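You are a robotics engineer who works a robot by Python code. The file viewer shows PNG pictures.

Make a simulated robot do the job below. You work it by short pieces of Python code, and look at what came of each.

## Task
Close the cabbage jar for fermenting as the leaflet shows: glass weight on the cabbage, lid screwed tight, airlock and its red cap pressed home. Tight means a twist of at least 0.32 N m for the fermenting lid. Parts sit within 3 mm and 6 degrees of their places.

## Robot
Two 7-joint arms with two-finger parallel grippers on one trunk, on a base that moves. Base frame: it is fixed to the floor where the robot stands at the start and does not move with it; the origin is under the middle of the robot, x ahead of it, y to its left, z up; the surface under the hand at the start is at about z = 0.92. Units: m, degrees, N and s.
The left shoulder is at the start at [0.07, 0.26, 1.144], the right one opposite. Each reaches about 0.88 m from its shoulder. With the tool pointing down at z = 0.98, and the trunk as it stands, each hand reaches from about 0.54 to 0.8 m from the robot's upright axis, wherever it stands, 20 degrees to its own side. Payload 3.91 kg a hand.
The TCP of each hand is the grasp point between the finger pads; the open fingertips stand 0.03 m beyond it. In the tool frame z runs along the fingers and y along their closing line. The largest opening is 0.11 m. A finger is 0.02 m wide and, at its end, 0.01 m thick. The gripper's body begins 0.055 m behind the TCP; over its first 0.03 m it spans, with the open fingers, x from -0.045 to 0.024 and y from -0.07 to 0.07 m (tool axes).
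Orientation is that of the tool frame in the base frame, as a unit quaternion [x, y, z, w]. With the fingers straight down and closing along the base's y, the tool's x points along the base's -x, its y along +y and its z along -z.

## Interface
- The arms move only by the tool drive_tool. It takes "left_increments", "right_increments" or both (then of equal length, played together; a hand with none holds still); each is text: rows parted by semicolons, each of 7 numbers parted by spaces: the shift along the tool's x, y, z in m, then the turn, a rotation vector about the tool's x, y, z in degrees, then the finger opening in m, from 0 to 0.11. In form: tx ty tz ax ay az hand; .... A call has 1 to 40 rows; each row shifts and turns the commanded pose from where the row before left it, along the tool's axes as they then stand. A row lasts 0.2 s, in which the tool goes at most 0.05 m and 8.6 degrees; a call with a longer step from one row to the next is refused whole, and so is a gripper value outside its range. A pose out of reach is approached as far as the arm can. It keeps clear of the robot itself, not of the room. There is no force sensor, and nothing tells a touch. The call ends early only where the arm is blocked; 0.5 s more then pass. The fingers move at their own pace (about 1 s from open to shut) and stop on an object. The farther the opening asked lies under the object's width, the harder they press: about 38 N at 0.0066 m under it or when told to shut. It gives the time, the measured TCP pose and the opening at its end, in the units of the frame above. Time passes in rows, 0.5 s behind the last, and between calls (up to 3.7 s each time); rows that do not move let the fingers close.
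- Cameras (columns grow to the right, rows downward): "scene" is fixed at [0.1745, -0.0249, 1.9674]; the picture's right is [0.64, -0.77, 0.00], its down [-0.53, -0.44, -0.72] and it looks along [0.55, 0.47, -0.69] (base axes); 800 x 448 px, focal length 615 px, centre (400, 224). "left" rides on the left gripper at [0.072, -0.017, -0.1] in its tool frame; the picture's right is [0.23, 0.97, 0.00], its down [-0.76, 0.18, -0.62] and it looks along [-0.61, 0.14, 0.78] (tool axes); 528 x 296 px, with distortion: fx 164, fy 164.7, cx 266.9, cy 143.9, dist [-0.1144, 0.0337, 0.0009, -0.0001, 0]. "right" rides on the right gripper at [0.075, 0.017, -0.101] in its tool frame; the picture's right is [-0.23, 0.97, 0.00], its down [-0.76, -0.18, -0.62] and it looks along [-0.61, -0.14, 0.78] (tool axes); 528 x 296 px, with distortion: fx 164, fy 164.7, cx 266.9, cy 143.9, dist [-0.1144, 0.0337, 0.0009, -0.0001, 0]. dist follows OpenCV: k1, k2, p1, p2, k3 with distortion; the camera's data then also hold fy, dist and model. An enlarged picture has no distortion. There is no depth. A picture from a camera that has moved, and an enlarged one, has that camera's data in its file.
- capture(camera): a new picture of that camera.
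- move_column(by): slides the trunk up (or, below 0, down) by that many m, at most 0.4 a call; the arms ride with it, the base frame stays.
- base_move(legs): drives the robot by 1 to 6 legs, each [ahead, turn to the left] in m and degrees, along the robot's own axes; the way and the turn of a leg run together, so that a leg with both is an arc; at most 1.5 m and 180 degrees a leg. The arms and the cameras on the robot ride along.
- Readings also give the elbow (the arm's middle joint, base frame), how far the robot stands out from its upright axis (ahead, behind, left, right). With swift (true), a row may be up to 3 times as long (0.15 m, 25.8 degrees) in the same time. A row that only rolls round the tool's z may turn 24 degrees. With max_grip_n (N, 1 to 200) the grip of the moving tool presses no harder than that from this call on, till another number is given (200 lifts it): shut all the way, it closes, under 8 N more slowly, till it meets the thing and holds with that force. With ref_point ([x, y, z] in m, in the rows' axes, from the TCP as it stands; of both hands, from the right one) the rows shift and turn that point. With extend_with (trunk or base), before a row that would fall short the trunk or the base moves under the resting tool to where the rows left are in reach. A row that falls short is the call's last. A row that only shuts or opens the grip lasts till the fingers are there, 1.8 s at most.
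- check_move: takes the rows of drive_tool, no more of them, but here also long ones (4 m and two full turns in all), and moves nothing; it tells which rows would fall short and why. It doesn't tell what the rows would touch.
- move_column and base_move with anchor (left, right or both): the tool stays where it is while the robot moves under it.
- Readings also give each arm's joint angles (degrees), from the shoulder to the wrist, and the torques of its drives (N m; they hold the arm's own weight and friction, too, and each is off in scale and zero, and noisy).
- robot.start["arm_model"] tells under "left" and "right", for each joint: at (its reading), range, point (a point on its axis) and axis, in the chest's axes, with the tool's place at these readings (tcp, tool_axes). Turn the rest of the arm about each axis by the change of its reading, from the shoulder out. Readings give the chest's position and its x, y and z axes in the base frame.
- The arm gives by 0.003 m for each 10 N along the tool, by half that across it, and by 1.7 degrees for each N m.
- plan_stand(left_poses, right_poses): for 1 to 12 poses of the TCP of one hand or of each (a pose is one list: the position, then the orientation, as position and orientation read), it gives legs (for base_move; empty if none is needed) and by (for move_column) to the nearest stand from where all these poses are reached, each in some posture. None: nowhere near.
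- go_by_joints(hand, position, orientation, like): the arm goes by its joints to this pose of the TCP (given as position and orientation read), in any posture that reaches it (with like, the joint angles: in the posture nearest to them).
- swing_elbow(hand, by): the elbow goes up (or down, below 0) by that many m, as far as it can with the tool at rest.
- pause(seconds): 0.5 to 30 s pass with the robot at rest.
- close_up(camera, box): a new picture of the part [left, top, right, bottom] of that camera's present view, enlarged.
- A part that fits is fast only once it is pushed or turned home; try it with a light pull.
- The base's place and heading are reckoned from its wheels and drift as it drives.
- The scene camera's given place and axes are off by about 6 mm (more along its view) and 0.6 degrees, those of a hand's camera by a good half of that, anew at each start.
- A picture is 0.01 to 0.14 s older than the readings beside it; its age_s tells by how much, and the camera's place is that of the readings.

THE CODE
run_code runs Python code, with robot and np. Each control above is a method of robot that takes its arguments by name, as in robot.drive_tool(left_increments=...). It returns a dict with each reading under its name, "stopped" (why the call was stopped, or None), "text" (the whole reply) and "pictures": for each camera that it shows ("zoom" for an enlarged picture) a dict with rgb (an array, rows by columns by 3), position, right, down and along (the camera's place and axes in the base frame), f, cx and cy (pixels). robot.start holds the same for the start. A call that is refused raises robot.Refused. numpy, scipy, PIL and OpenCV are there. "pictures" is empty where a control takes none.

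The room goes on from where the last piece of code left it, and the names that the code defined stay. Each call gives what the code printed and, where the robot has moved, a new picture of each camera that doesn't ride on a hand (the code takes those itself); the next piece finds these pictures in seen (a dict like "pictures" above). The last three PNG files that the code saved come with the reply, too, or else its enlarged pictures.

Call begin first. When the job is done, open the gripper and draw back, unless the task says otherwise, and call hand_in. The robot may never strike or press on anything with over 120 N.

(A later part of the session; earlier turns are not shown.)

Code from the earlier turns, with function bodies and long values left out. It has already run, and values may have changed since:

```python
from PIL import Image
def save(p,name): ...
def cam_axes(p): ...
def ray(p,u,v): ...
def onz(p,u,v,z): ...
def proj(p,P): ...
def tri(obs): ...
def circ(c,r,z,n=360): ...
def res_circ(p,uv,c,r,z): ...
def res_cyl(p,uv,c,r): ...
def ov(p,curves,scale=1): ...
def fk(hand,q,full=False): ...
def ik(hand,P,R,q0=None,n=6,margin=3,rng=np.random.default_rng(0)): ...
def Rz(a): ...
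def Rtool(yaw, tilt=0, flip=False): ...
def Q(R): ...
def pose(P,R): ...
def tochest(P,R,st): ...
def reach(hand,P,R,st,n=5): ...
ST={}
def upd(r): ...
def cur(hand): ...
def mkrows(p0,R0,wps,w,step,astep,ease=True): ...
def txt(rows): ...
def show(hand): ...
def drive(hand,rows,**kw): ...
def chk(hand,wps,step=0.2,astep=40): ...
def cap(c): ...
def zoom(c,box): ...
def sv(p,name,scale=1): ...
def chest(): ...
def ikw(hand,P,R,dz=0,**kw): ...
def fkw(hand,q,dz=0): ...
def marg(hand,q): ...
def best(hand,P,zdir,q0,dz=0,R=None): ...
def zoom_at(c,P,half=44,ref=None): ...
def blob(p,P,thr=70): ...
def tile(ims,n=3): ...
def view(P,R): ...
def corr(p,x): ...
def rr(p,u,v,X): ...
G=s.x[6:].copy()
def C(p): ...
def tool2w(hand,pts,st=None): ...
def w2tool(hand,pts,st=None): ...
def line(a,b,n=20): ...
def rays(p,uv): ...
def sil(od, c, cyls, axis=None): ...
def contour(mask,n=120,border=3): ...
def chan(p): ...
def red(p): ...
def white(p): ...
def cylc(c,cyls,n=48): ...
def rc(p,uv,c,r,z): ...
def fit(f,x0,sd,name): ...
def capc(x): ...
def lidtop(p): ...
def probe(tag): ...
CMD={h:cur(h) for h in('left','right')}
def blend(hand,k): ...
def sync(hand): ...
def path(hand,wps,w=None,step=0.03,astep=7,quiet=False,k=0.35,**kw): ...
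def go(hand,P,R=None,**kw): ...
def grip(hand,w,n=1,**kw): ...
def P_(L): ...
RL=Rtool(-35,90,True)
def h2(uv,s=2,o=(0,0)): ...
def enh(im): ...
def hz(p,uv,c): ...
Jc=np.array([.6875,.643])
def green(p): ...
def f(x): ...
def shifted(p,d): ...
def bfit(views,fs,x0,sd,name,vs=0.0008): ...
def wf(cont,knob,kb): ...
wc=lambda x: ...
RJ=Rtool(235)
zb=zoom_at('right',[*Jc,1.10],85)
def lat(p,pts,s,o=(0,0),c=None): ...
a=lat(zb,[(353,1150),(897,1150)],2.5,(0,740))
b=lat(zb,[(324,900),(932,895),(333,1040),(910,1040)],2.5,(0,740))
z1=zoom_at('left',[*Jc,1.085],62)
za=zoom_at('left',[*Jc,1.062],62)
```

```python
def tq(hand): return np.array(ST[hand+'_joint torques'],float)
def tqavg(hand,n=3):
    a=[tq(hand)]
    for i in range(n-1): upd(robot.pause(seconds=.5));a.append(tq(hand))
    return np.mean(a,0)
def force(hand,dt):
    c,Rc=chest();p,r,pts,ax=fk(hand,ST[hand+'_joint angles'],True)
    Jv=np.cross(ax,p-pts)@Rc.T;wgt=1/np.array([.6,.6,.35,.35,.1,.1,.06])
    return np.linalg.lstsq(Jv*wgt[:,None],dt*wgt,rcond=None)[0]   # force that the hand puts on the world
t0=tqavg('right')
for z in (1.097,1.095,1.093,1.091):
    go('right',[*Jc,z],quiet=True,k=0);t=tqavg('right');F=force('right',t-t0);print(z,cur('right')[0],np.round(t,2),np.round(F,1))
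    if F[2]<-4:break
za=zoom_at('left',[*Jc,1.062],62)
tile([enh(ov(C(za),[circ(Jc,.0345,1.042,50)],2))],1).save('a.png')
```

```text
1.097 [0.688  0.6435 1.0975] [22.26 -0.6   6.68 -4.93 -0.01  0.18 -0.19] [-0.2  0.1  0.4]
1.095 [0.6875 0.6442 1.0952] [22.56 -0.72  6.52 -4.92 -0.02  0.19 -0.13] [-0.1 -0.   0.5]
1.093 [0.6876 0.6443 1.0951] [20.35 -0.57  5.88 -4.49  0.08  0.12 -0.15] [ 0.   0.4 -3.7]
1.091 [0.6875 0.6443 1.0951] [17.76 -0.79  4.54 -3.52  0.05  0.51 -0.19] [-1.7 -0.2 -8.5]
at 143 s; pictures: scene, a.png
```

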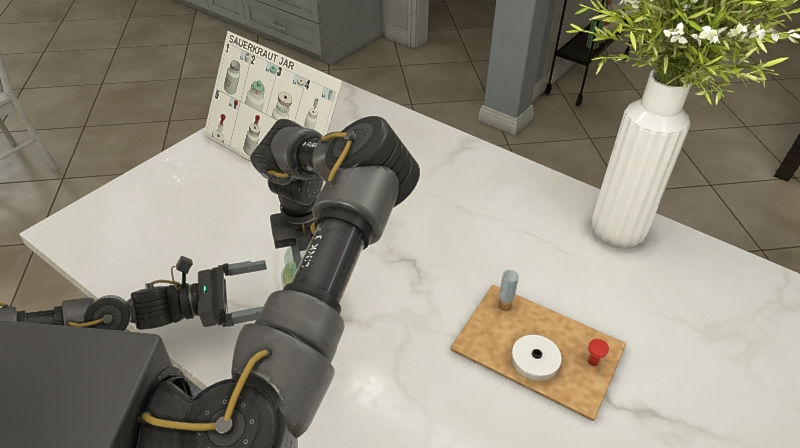

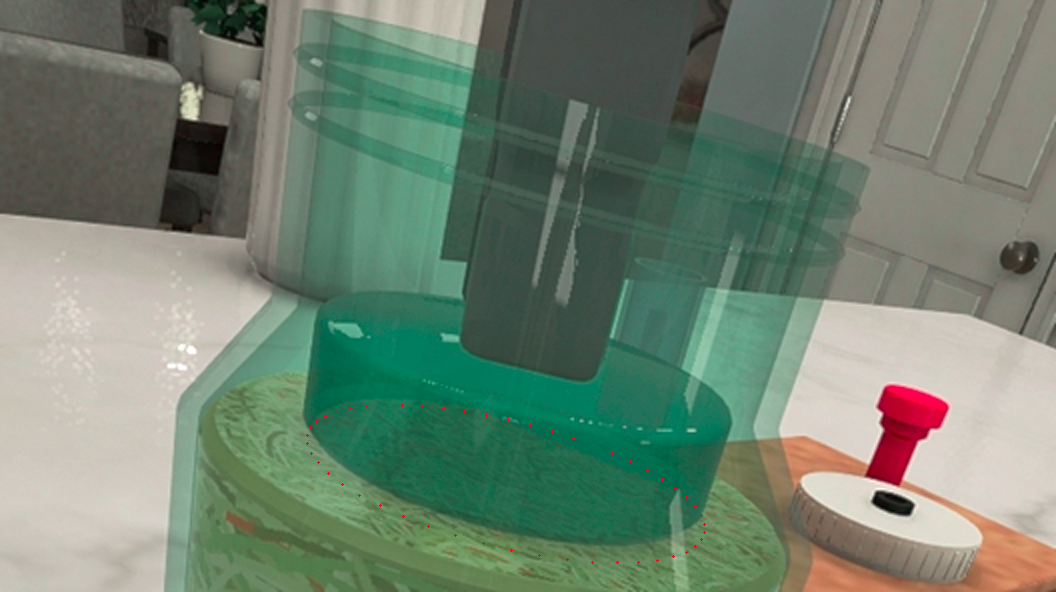

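```python
go('right',[*Jc,1.0945],quiet=True,k=0)
za=zoom_at('left',[*Jc,1.062],62);zb=zoom_at('right',[*Jc,1.065],100)
tile([enh(ov(C(za),[],2.5)),ov(C(zb),[],2.5)],1).save('a.png')
```

```text
at 143 s; pictures: scene, a.png
```

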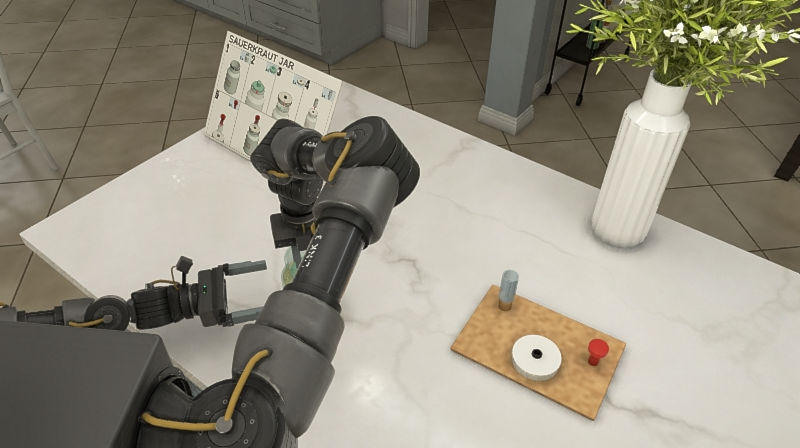

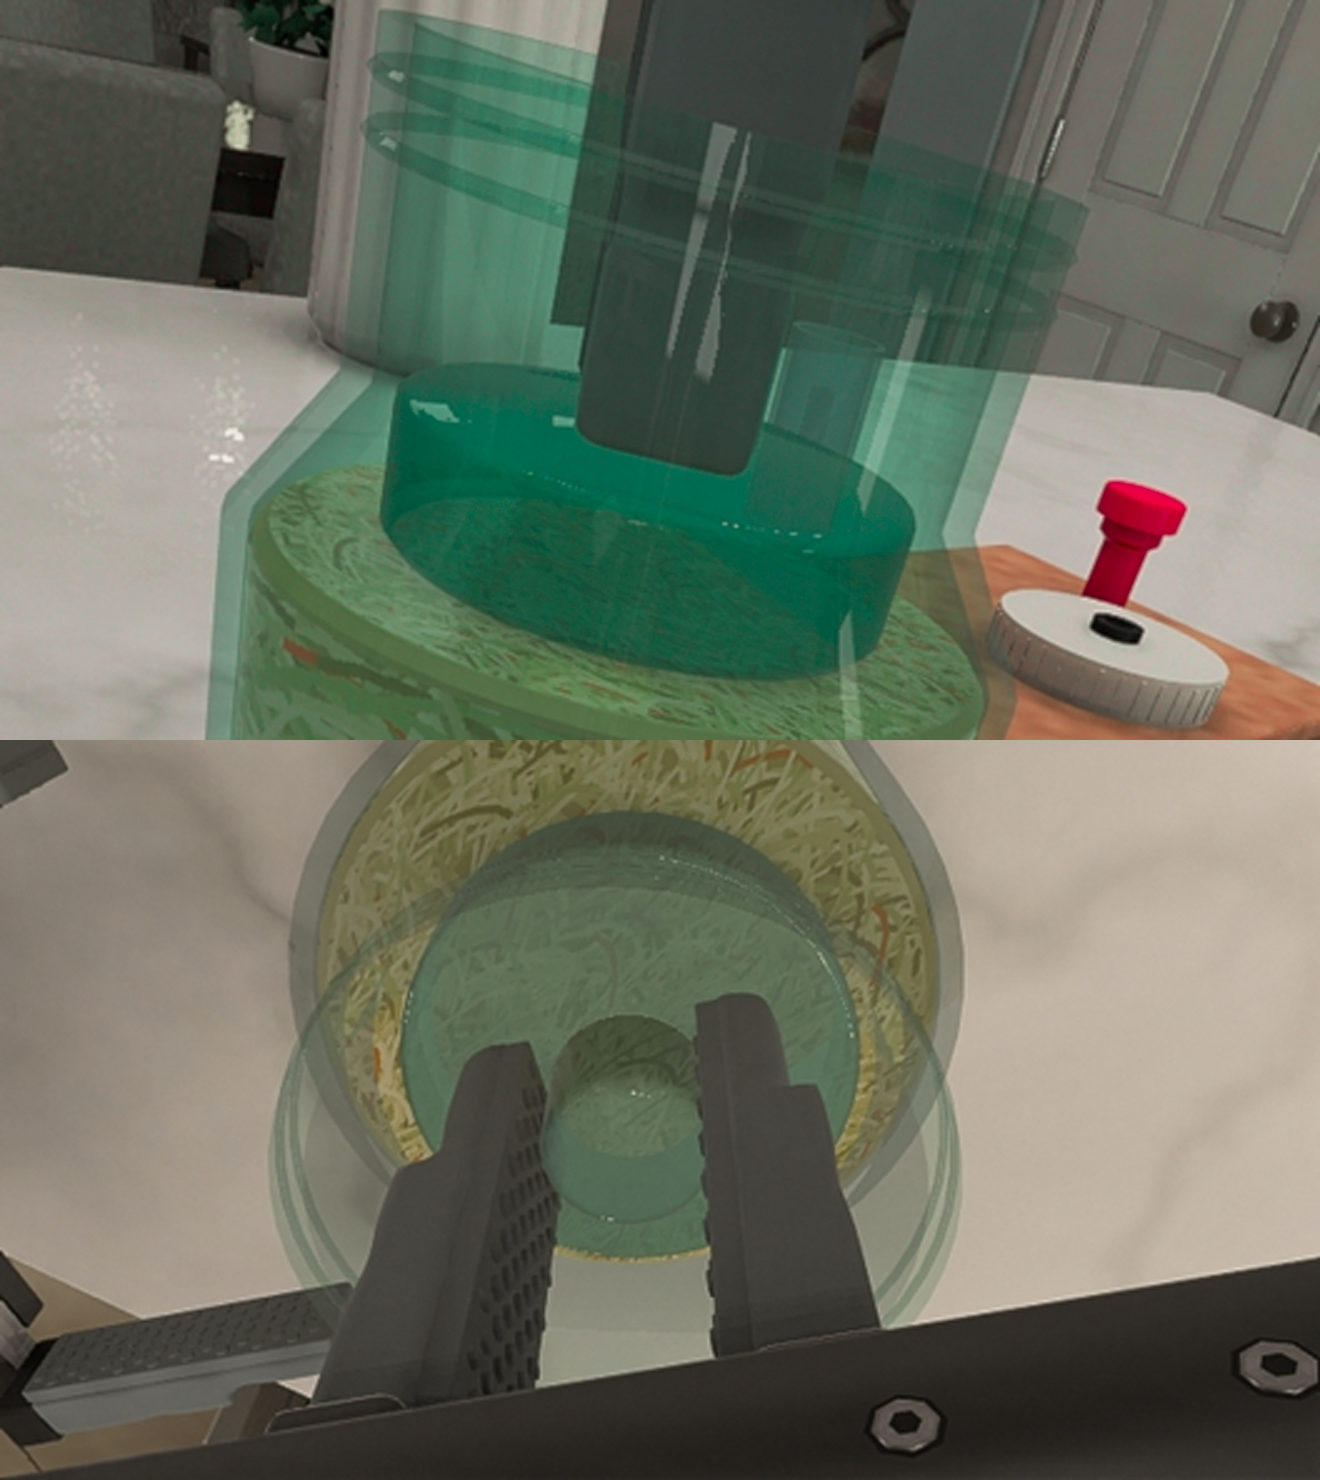

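```python
a=lat(za,[(381,510),(879,638),(394,402),(914,532)],2.5);b=lat(za,[(380,11),(1088,207),(341,364),(976,543)],2.5)
print('weight',a[:,0],a[:,0].mean(),'jar',b[:,0],b[:,0].mean())
a=lat(zb,[(401,1055),(860,1055)],2.5,(0,740));b=lat(zb,[(289,960),(965,960),(269,1165),(962,1165)],2.5,(0,740))
print('weight',a[:,0],a[:,0].mean(),'jar',b[:,0],b[:2,0].mean(),b[2:,0].mean())
```

```text
weight [-0.0354  0.0331 -0.0354  0.0332] -0.0010972889507711546 jar [-0.0418  0.0406 -0.0422  0.0411] -0.0005792943945489085
weight [ 0.0321 -0.0341] -0.0009965640613153227 jar [ 0.0482 -0.0501  0.0397 -0.0405] -0.0009511943107260931 -0.000415252184281123
at 143 s; pictures: none, as the robot has not moved
```

```python
grip('right',0.031,2)
go('right',[*Jc,1.18],step=.012);upd(robot.pause(seconds=.5))
za=zoom_at('left',[*Jc,1.068],66);zb=zoom_at('right',[*Jc,1.065],70)
tile([enh(ov(C(za),[],2)),ov(C(zb),[],2)],1).save('a.png')
```

```text
right width 0.0312
right p [0.6883 0.644  1.1779] z [-0.0009 -0.0027 -1.    ] y [ 0.8168 -0.5769  0.0009] w 0.031 
   q [114.6, 17.7, -122.0, 86.0, -67.6, 24.9, -43.2] tq [21.18, -0.84, 6.19, -5.92, -0.07, 0.18, -0.14] elbow [0.6352, 0.4159, 1.5059]
   err mm [ 0.8  1.  -2.1] deg 0.10
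at 147 s; pictures: scene, a.png
```

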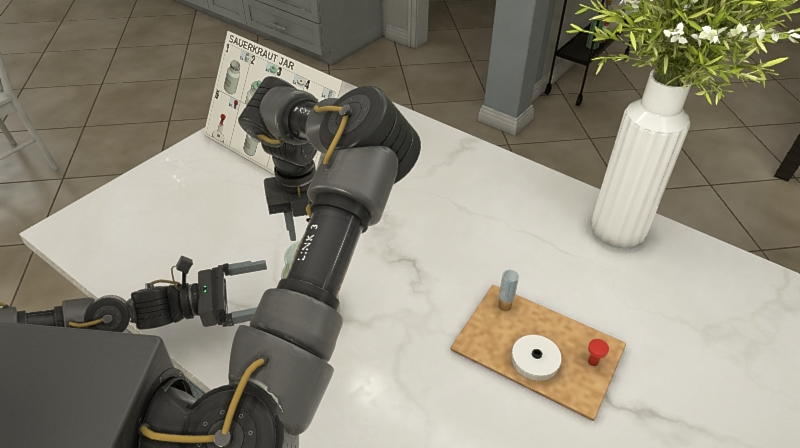

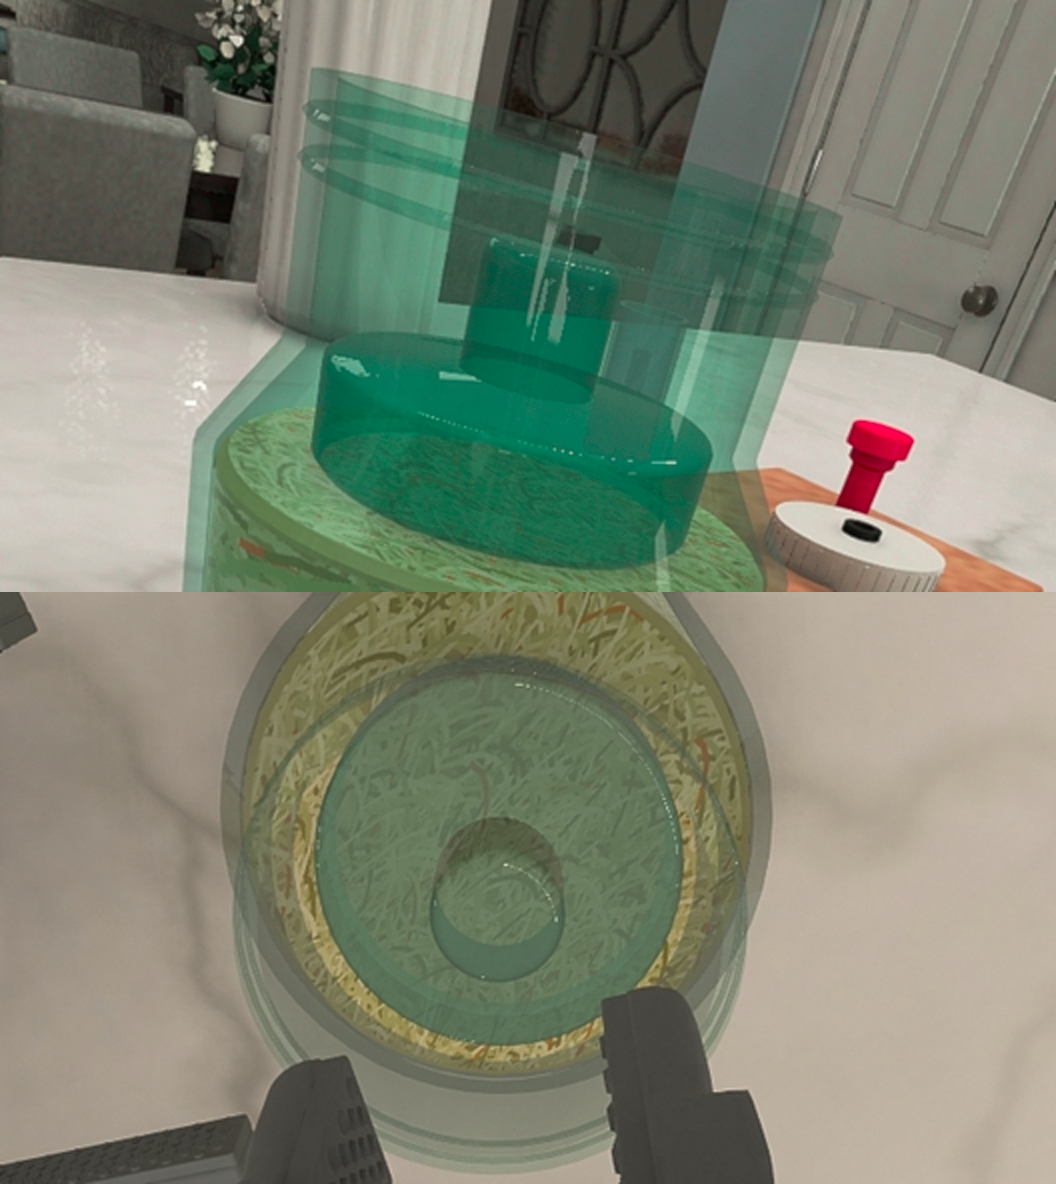

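```python
go('right',[*Jc,1.21],quiet=True)
zL=1.025
go('left',np.r_[Jc,zL]-0.065*RL[:,2],RL,step=.012);upd(robot.pause(seconds=.7))
zb=zoom_at('right',np.r_[Jc,1.03]-0.03*RL[:,2],80);za=zoom_at('left',np.r_[Jc,1.025]-0.01*RL[:,2],110)
cs=[circ(Jc,.0552,zL+.01,90)]+[tool2w('left',line([.01,sy*.055,-.03],[.01,sy*.055,.03])) for sy in (1,-1)]
tile([ov(C(zb),cs,2.5),ov(C(za),cs,2.5)],1).save('a.png')
```

```text
left p [0.6328 0.6807 1.024 ] z [ 0.8158 -0.5783  0.0045] y [-0.5783 -0.8158  0.0001] w 0.11 
   q [44.8, 11.2, -80.1, 73.6, 4.2, 13.7, -133.0] tq [16.99, -2.59, 9.92, 5.83, 1.57, 0.76, 0.04] elbow [0.2006, 0.9063, 1.1072]
   err mm [-1.4551  0.4175 -1.    ] deg 0.42
at 150 s; pictures: scene, a.png
```

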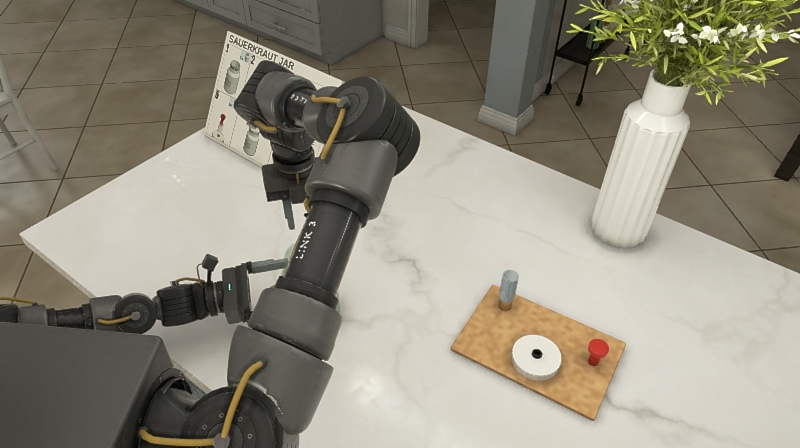

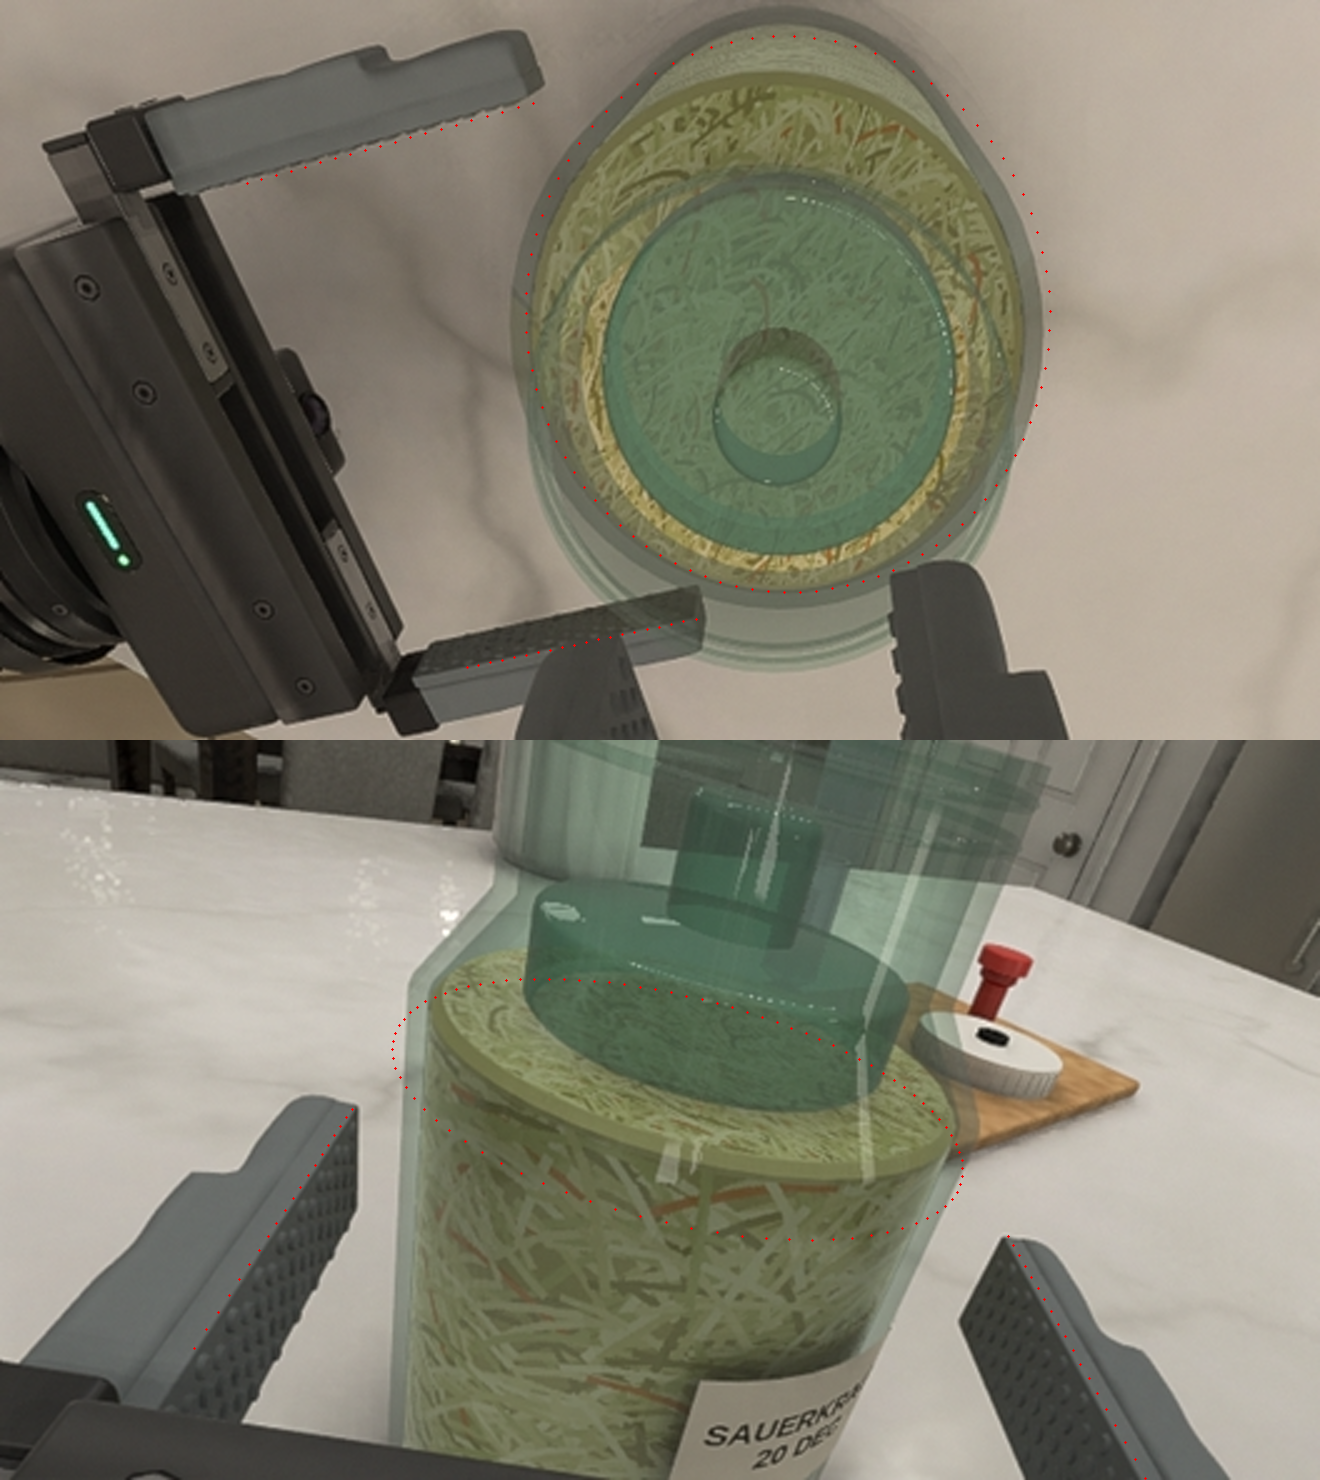

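```python
a=lat(za,[(407,1000),(388,1430),(950,1175),(890,1330)],2.5,(0,740));print(a,a[:,0].mean())
print('jar in left tool',w2tool('left',[*Jc,zL]))
off=w2tool('left',[*Jc,zL])[0,1]+a[:,0].mean();print('lateral',off)
PL=CMD['left'][0]+RL@np.array([0,off,w2tool('left',[*Jc,zL])[0,2]-0.042])
tl0=tqavg('left',2)
go('left',PL,RL,step=.005);upd(robot.pause(seconds=.5));print(force('left',tqavg('left',2)-tl0))
zb=zoom_at('right',np.r_[Jc,1.03]-0.03*RL[:,2],80);za=zoom_at('left',np.r_[Jc,1.025]-0.01*RL[:,2],110)
tile([ov(C(zb),[],2.5),ov(C(za),[],2.5)],1).save('a.png')
```

```text
[[-0.0529  1.0434]
 [-0.0539  0.9401]
 [ 0.0528  1.0365]
 [ 0.0546  1.0015]] 0.00014658015552691112
jar in left tool [[ 0.0006 -0.0008  0.0667]]
lateral -0.0006543072342240031
left p [0.654  0.6666 1.023 ] z [ 0.8168 -0.5768 -0.0062] y [-0.5769 -0.8168 -0.001 ] w 0.11 
   q [45.9, 7.3, -80.2, 68.8, 3.7, 14.0, -132.8] tq [17.03, -2.78, 9.75, 5.92, 1.67, 0.76, -0.01] elbow [0.2197, 0.8927, 1.108]
   err mm [-0.3614 -0.1922 -1.65  ] deg 0.43
[ 1.5494 -0.9617 -0.2045]
at 154 s; pictures: scene, a.png
```

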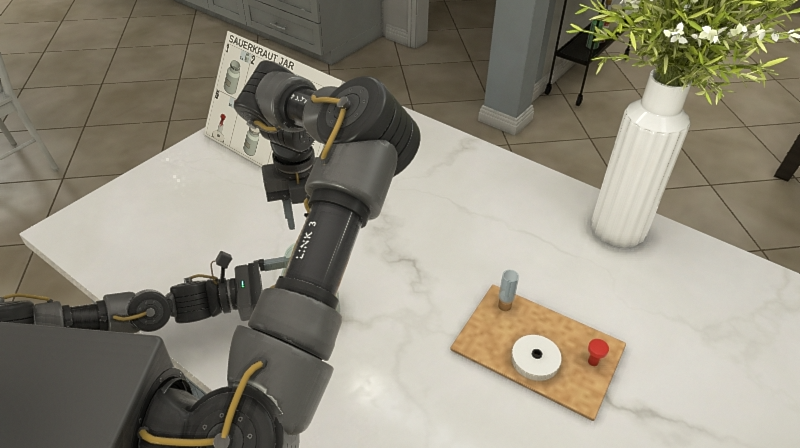

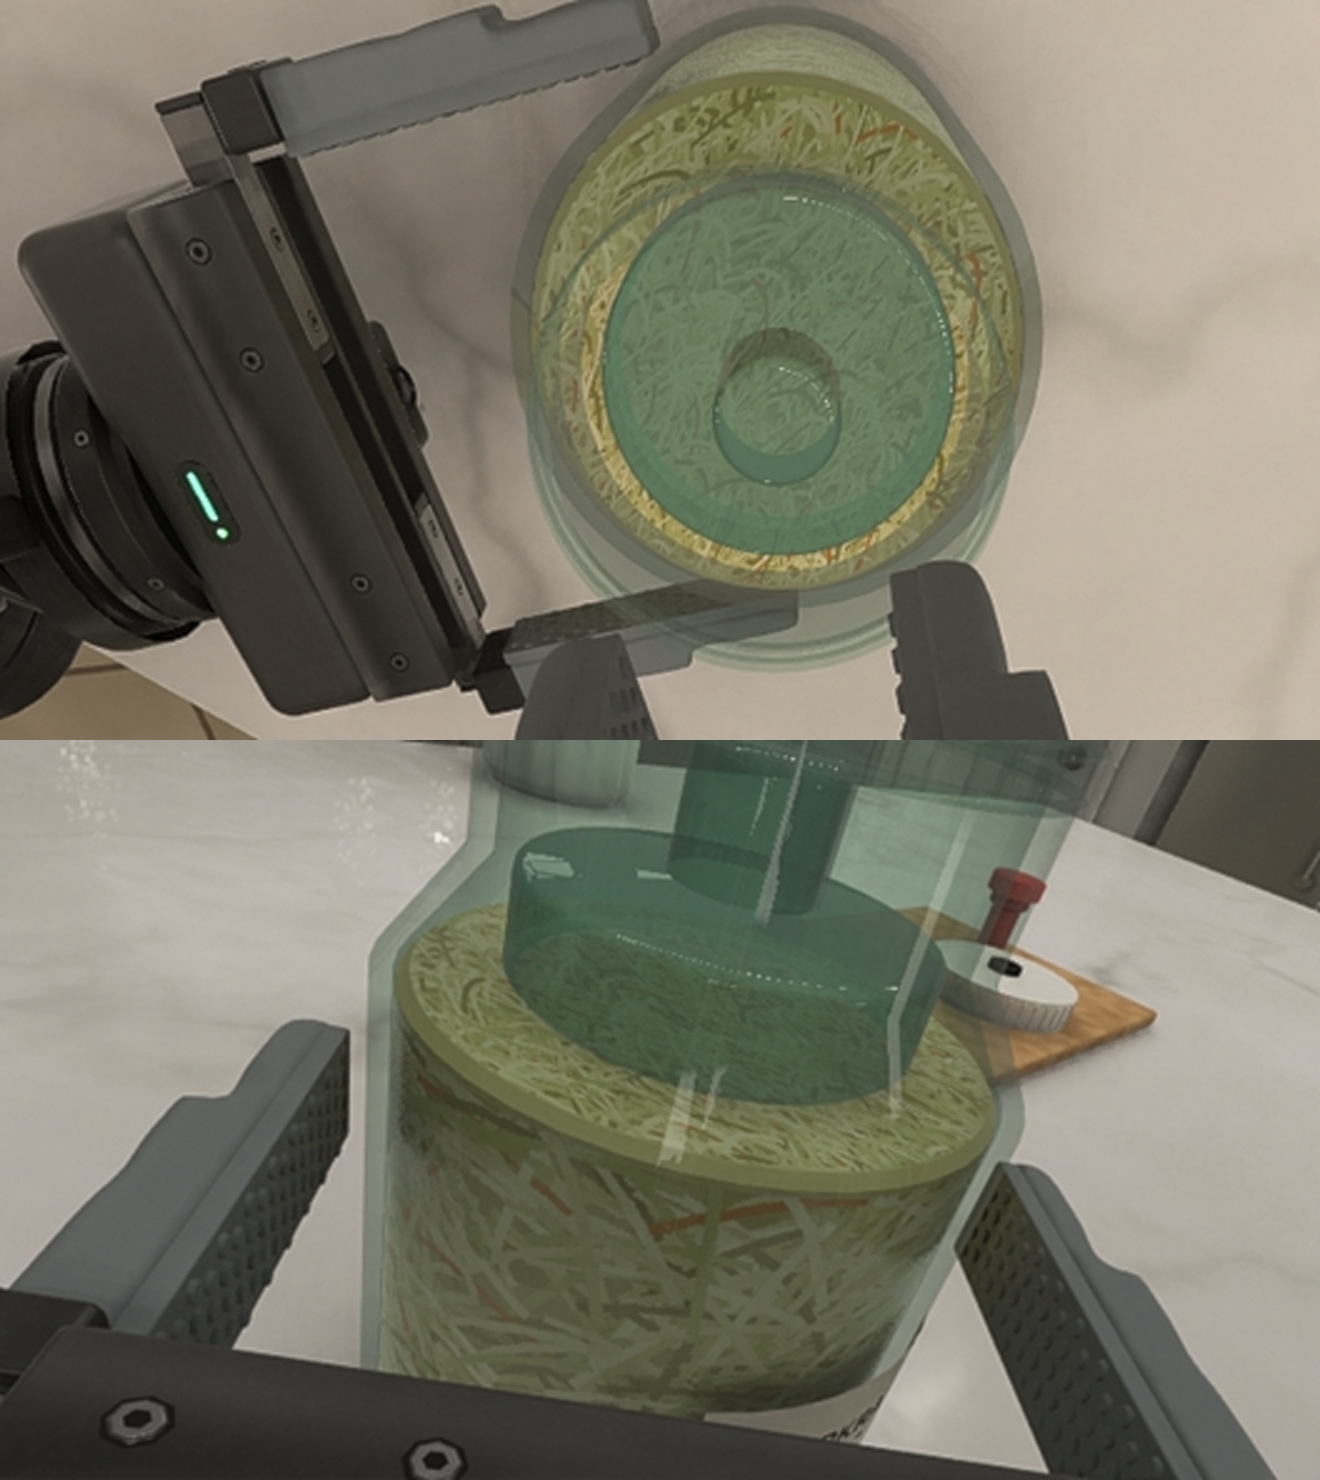

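```python
grip('left',0.08,max_grip_n=30);upd(robot.pause(seconds=1));show('left');print(force('left',tqavg('left',2)-tl0))
zb2=zoom_at('right',np.r_[Jc,1.03]-0.03*RL[:,2],80,zb['full'])
tile([ov(C(zb2),[],2.5)],1).save('a.png')
```

```text
left width 0.1067
left p [0.654  0.6671 1.0244] z [ 0.815  -0.5794 -0.0049] y [-0.5794 -0.815  -0.0014] w 0.1067 
   q [45.9, 7.2, -80.2, 68.7, 3.7, 13.9, -132.8] tq [16.66, -2.8, 9.49, 5.48, 1.62, 0.6, 0.02] elbow [0.2211, 0.8901, 1.1061]
[ 2.672  -0.8943 -1.1051]
at 156 s; pictures: scene, a.png
```

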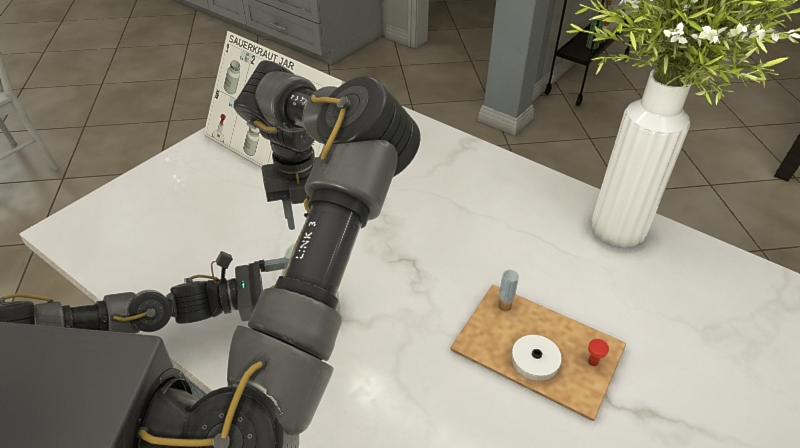

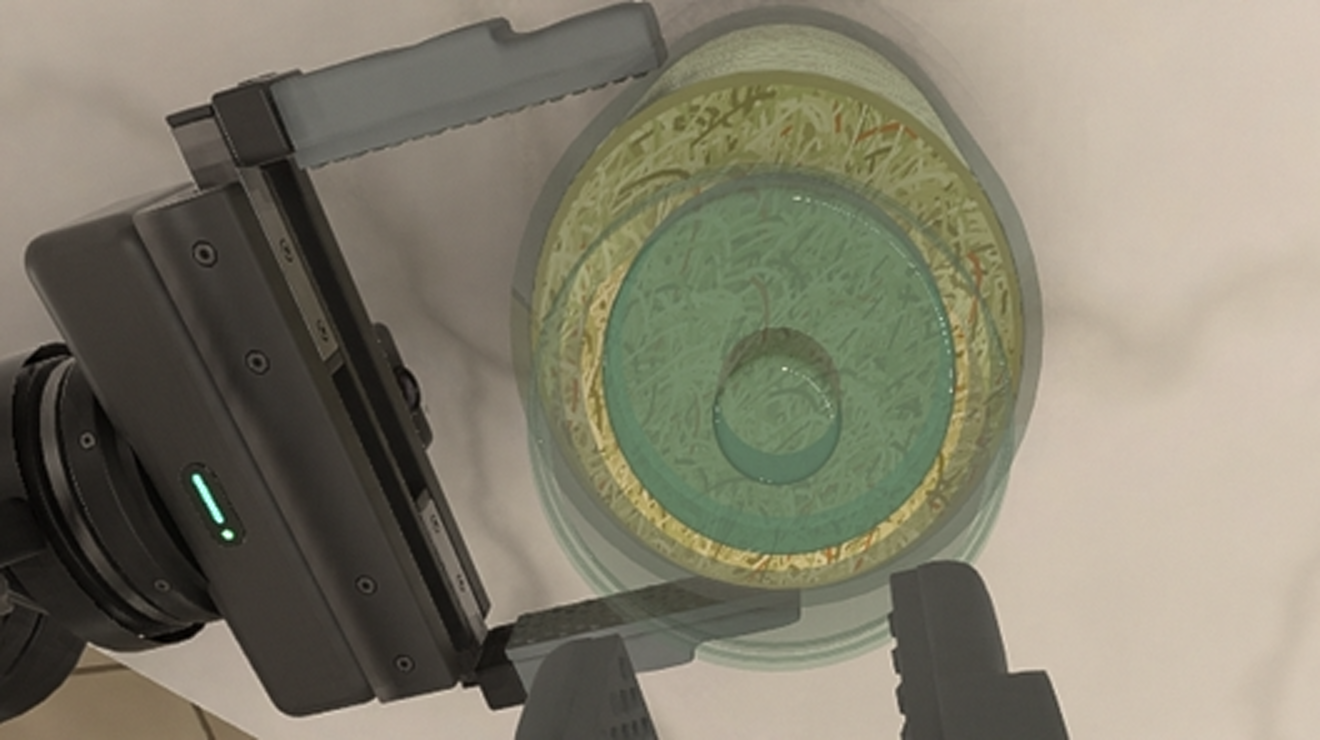

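```python
G0=G.copy()
path('right',[([0.77,0.48,1.20],Rtool(205)),([0.86,0.28,1.09],Rtool(180))],w=0.11,step=.035,quiet=True)
go('right',[.8862,.2228,1.0],Rtool(180),step=.02);upd(robot.pause(seconds=.7))
z=zoom_at('right',G,85);b=blob(z,G,90);Gm=onz(C(z),*b[1],G[2]);print(Gm,'in tool',w2tool('right',Gm))
sv(z,'a.png',2);show('left')
```

```text
right p [0.8893 0.2226 1.0006] z [ 0.  0. -1.] y [ 0.006 -1.     0.   ] w 0.11 
   q [90.5, 55.7, -125.5, 51.3, -61.4, 21.3, -54.3] tq [16.56, -0.23, 4.71, -5.23, -0.03, 0.09, -0.11] elbow [0.6673, 0.1848, 1.3562]
   err mm [ 3.1 -0.2  0.6] deg 0.34
[0.8871 0.2232 0.9512] in tool [[-0.0022 -0.0002  0.0495]]
left p [0.6539 0.6671 1.0244] z [ 0.8168 -0.5768 -0.0071] y [-0.5769 -0.8168 -0.0037] w 0.1066 
   q [45.7, 7.1, -80.1, 68.3, 3.6, 14.3, -133.1] tq [16.86, -3.4, 9.67, 5.01, 1.62, 0.66, 0.01] elbow [0.2195, 0.8892, 1.1083]
at 162 s; pictures: scene, a.png
```

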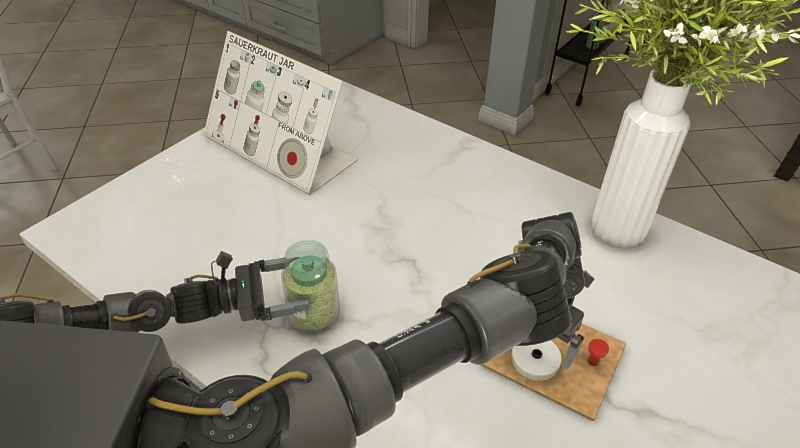

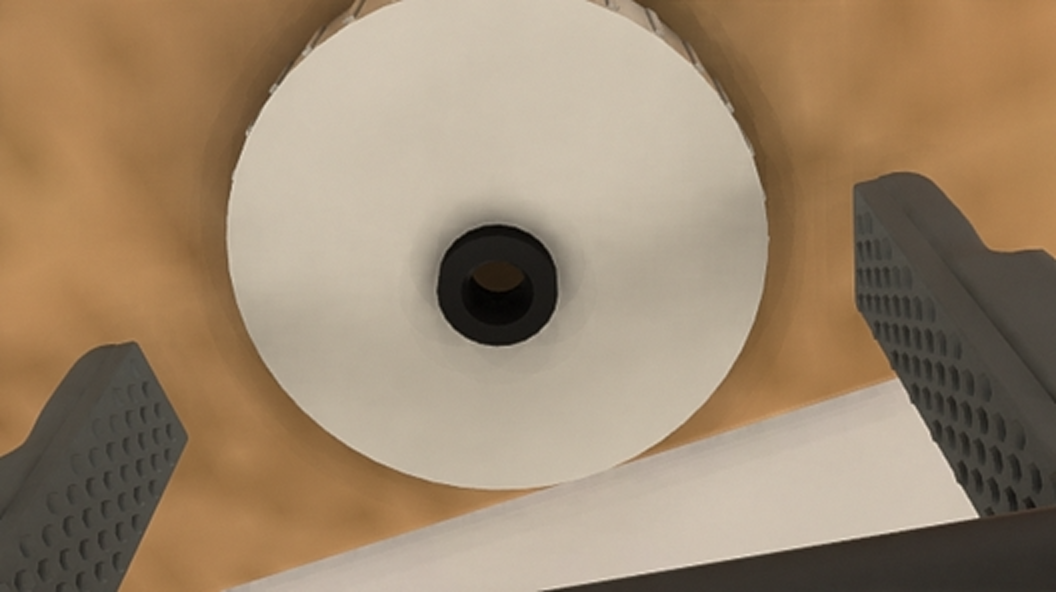

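```python
def rel(hand,d,R=None,**kw):
    kw.setdefault('k',0);return go(hand,CMD[hand][0]+np.array(d,float),R,**kw)
d=Gm-cur('right')[0];rel('right',[d[0],d[1],0.9645-CMD['right'][0][2]],step=.01);upd(robot.pause(seconds=.7))
z=zoom_at('right',G,100);b=blob(z,G,90);Gm=onz(C(z),*b[1],G[2]);print(Gm,'in tool',w2tool('right',Gm))
c=contour(white(z),200);c=c[np.abs(rc(z,c,Gm,.0466,.9494))<.0015];print(len(c))
x=fit(lambda x:rc(z,c,x,.0466,x[2]),[*Gm[:2],.9494],[.002]*3,'lid');print(w2tool('right',x))
Image.fromarray(ov(C(z),[circ(x,.0466,x[2],60)],2)).save('a.png')
```

```text
right p [0.8859 0.2248 0.9641] z [ 0.  0. -1.] y [ 0.002 -1.     0.   ] w 0.11 
   q [84.7, 54.1, -124.4, 48.6, -57.0, 21.9, -53.2] tq [16.76, 1.54, 4.13, -5.24, 0.04, 0.08, -0.15] elbow [0.6649, 0.1895, 1.3299]
   err mm [ 0.7968  1.8588 -0.4   ] deg 0.01
[0.8754 0.2174 0.9512] in tool [[-0.0105  0.0074  0.0129]]
13
lid [0.876  0.2181 0.9467] med 0.70 p90 1.15
[[-0.0099  0.0066  0.0174]]
at 164 s; pictures: scene, a.png
```

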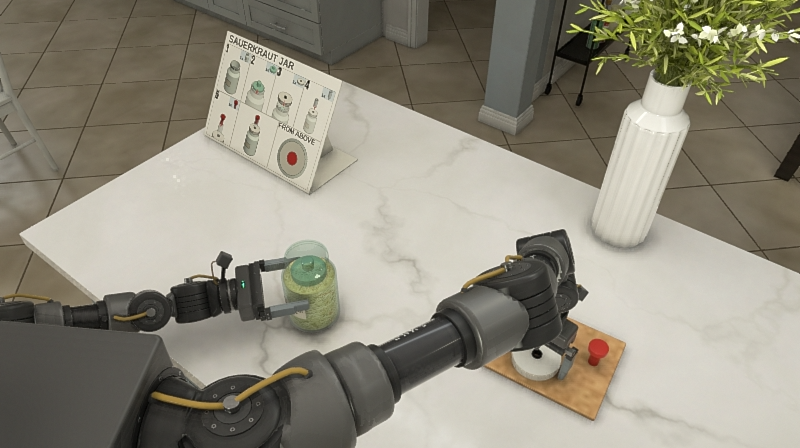

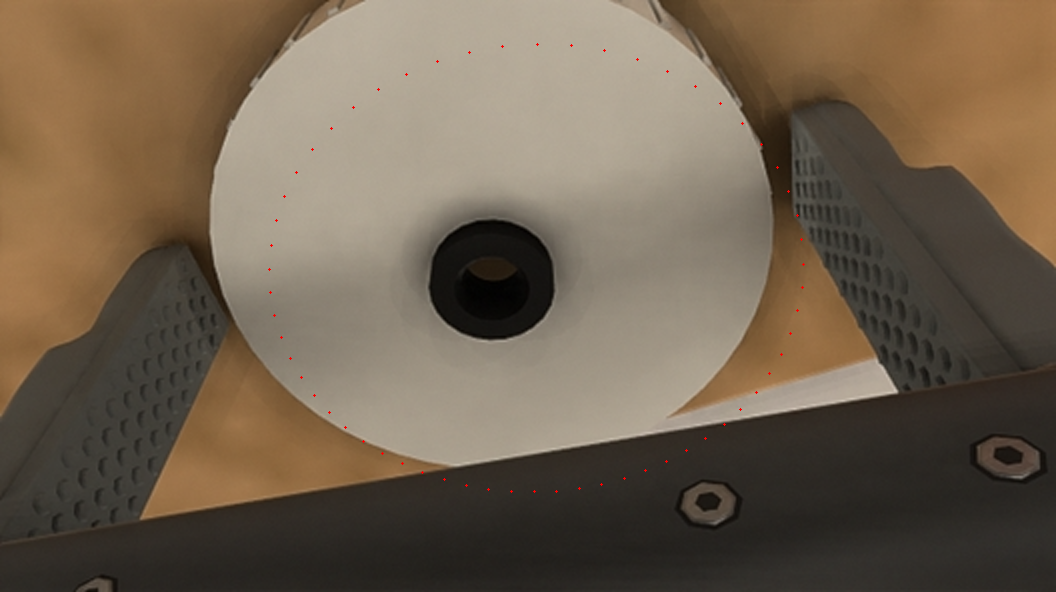

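```python
b=blob(z,G,55);Gm=onz(C(z),*b[1],G[2]);print(b,Gm,'in tool',w2tool('right',Gm))
c=h2([(210,220),(235,325),(300,403),(400,455),(680,410),(745,325),(773,220),(735,105),(670,32),(260,82),(330,15)])
x=fit(lambda x:rc(z,c,x,.0466,x[2]),[*Gm[:2],.9494],[.002]*3,'lid');print(w2tool('right',x))
Image.fromarray(ov(C(z),[circ(x,.0466,x[2],60)],2)).save('a.png')
```

```text
(np.float64(19.86087546677483), array([245.5361, 139.2896]), 2930.5) [0.8874 0.2232 0.9512] in tool [[0.0014 0.0016 0.0129]]
lid [0.8868 0.2235 0.9492] med 0.27 p90 0.40
[[0.0009 0.0013 0.0149]]
at 164 s; pictures: a.png
```

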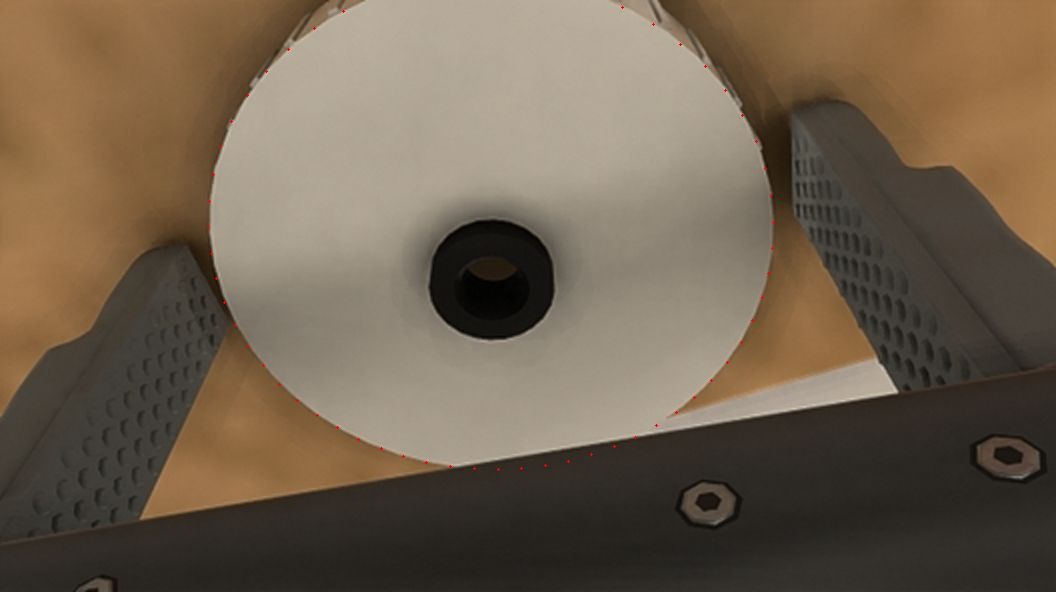

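```python
rel('right',[0.0009,-0.001,0],quiet=True);upd(robot.pause(seconds=.5))
grip('right',0.0,max_grip_n=20);upd(robot.pause(seconds=.5))
rel('right',[0,0,0.05],step=.01);upd(robot.pause(seconds=.7))
Gh=tool2w('right',[0,0,.013])[0]
z=zoom_at('right',Gh,100);b=blob(z,Gh,55);Gm=onz(C(z),*b[1],Gh[2]);print(b,'in tool',w2tool('right',Gm))
Image.fromarray(ov(C(z),[circ(Gh,.0466,Gh[2]-.002,60)],2)).save('a.png')
```

```text
right width 0.0934
right p [0.8862 0.2225 1.0148] z [ 0.  0. -1.] y [ 0.004 -1.     0.   ] w 0.0934 
   q [92.5, 56.9, -124.6, 53.2, -63.7, 19.9, -54.7] tq [16.02, -0.77, 4.53, -5.2, -0.06, 0.28, -0.13] elbow [0.663, 0.1751, 1.3635]
   err mm [0.1968 0.5588 0.3   ] deg 0.11
(np.float64(16.416474208140805), array([253.2096, 137.3178]), 2910.5) in tool [[0.0011 0.0013 0.013 ]]
at 169 s; pictures: scene, a.png
```

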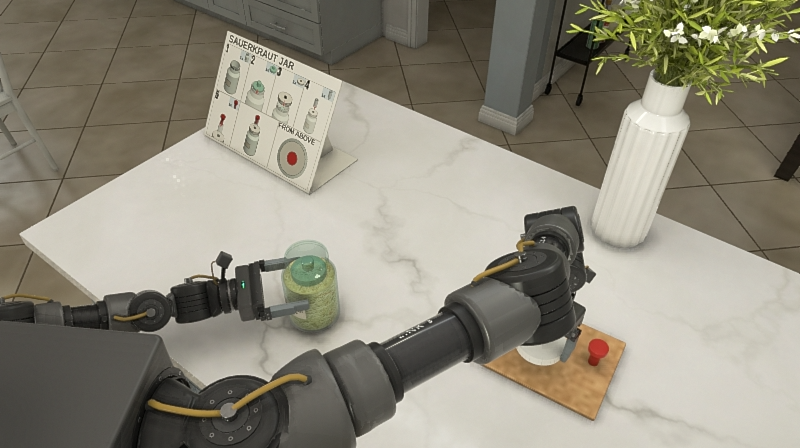

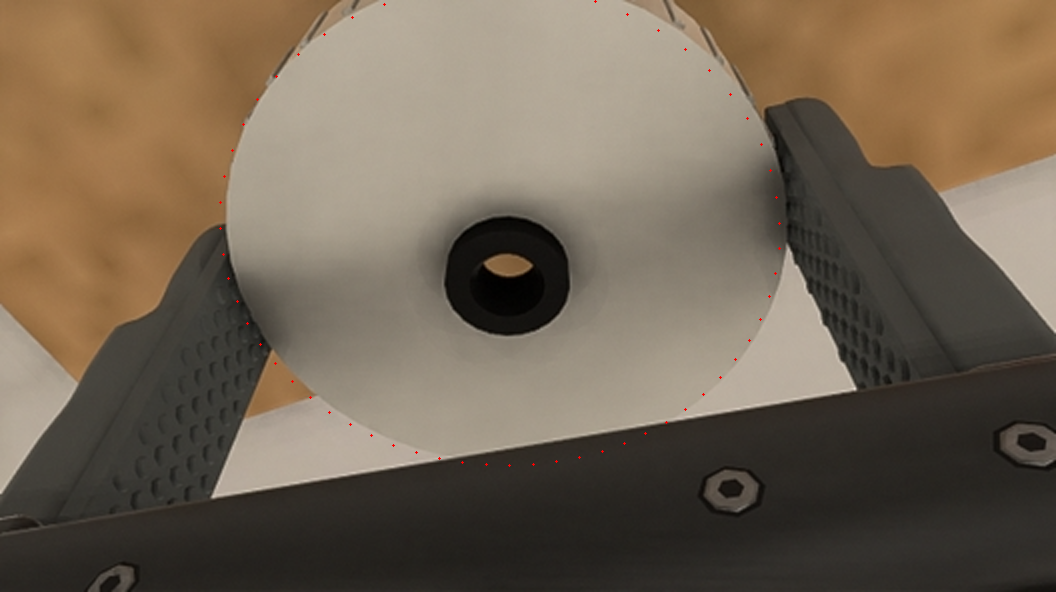

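```python
LIDH=z
path('right',[([0.87,0.25,1.10],Rtool(180)),([0.77,0.48,1.19],Rtool(205)),([*Jc,1.18],Rtool(235))],step=.03,quiet=True)
go('right',[*Jc,1.143],Rtool(235),step=.01);upd(robot.pause(seconds=.7))
za=zoom_at('left',[*Jc,1.10],105);zb=zoom_at('right',[*Jc,1.10],110)
tile([enh(ov(C(za),[],2.5)),ov(C(zb),[],2.5)],1).save('a.png');show('left')
```

```text
right p [0.6882 0.642  1.1437] z [-0.0027  0.0008 -1.    ] y [ 0.821  -0.571  -0.0027] w 0.0934 
   q [110.3, 18.3, -121.9, 86.3, -65.9, 20.9, -43.3] tq [21.62, -0.5, 5.97, -5.07, 0.02, 0.16, -0.1] elbow [0.6432, 0.414, 1.4827]
   err mm [ 0.7 -1.   0.7] deg 0.24
left p [0.6539 0.6671 1.0244] z [ 0.8161 -0.578  -0.0031] y [-0.578  -0.8161 -0.0005] w 0.1066 
   q [45.6, 7.0, -80.1, 68.2, 3.7, 14.4, -133.1] tq [17.08, -3.04, 9.74, 5.18, 1.67, 0.61, 0.0] elbow [0.221, 0.8876, 1.1111]
at 176 s; pictures: scene, a.png
```

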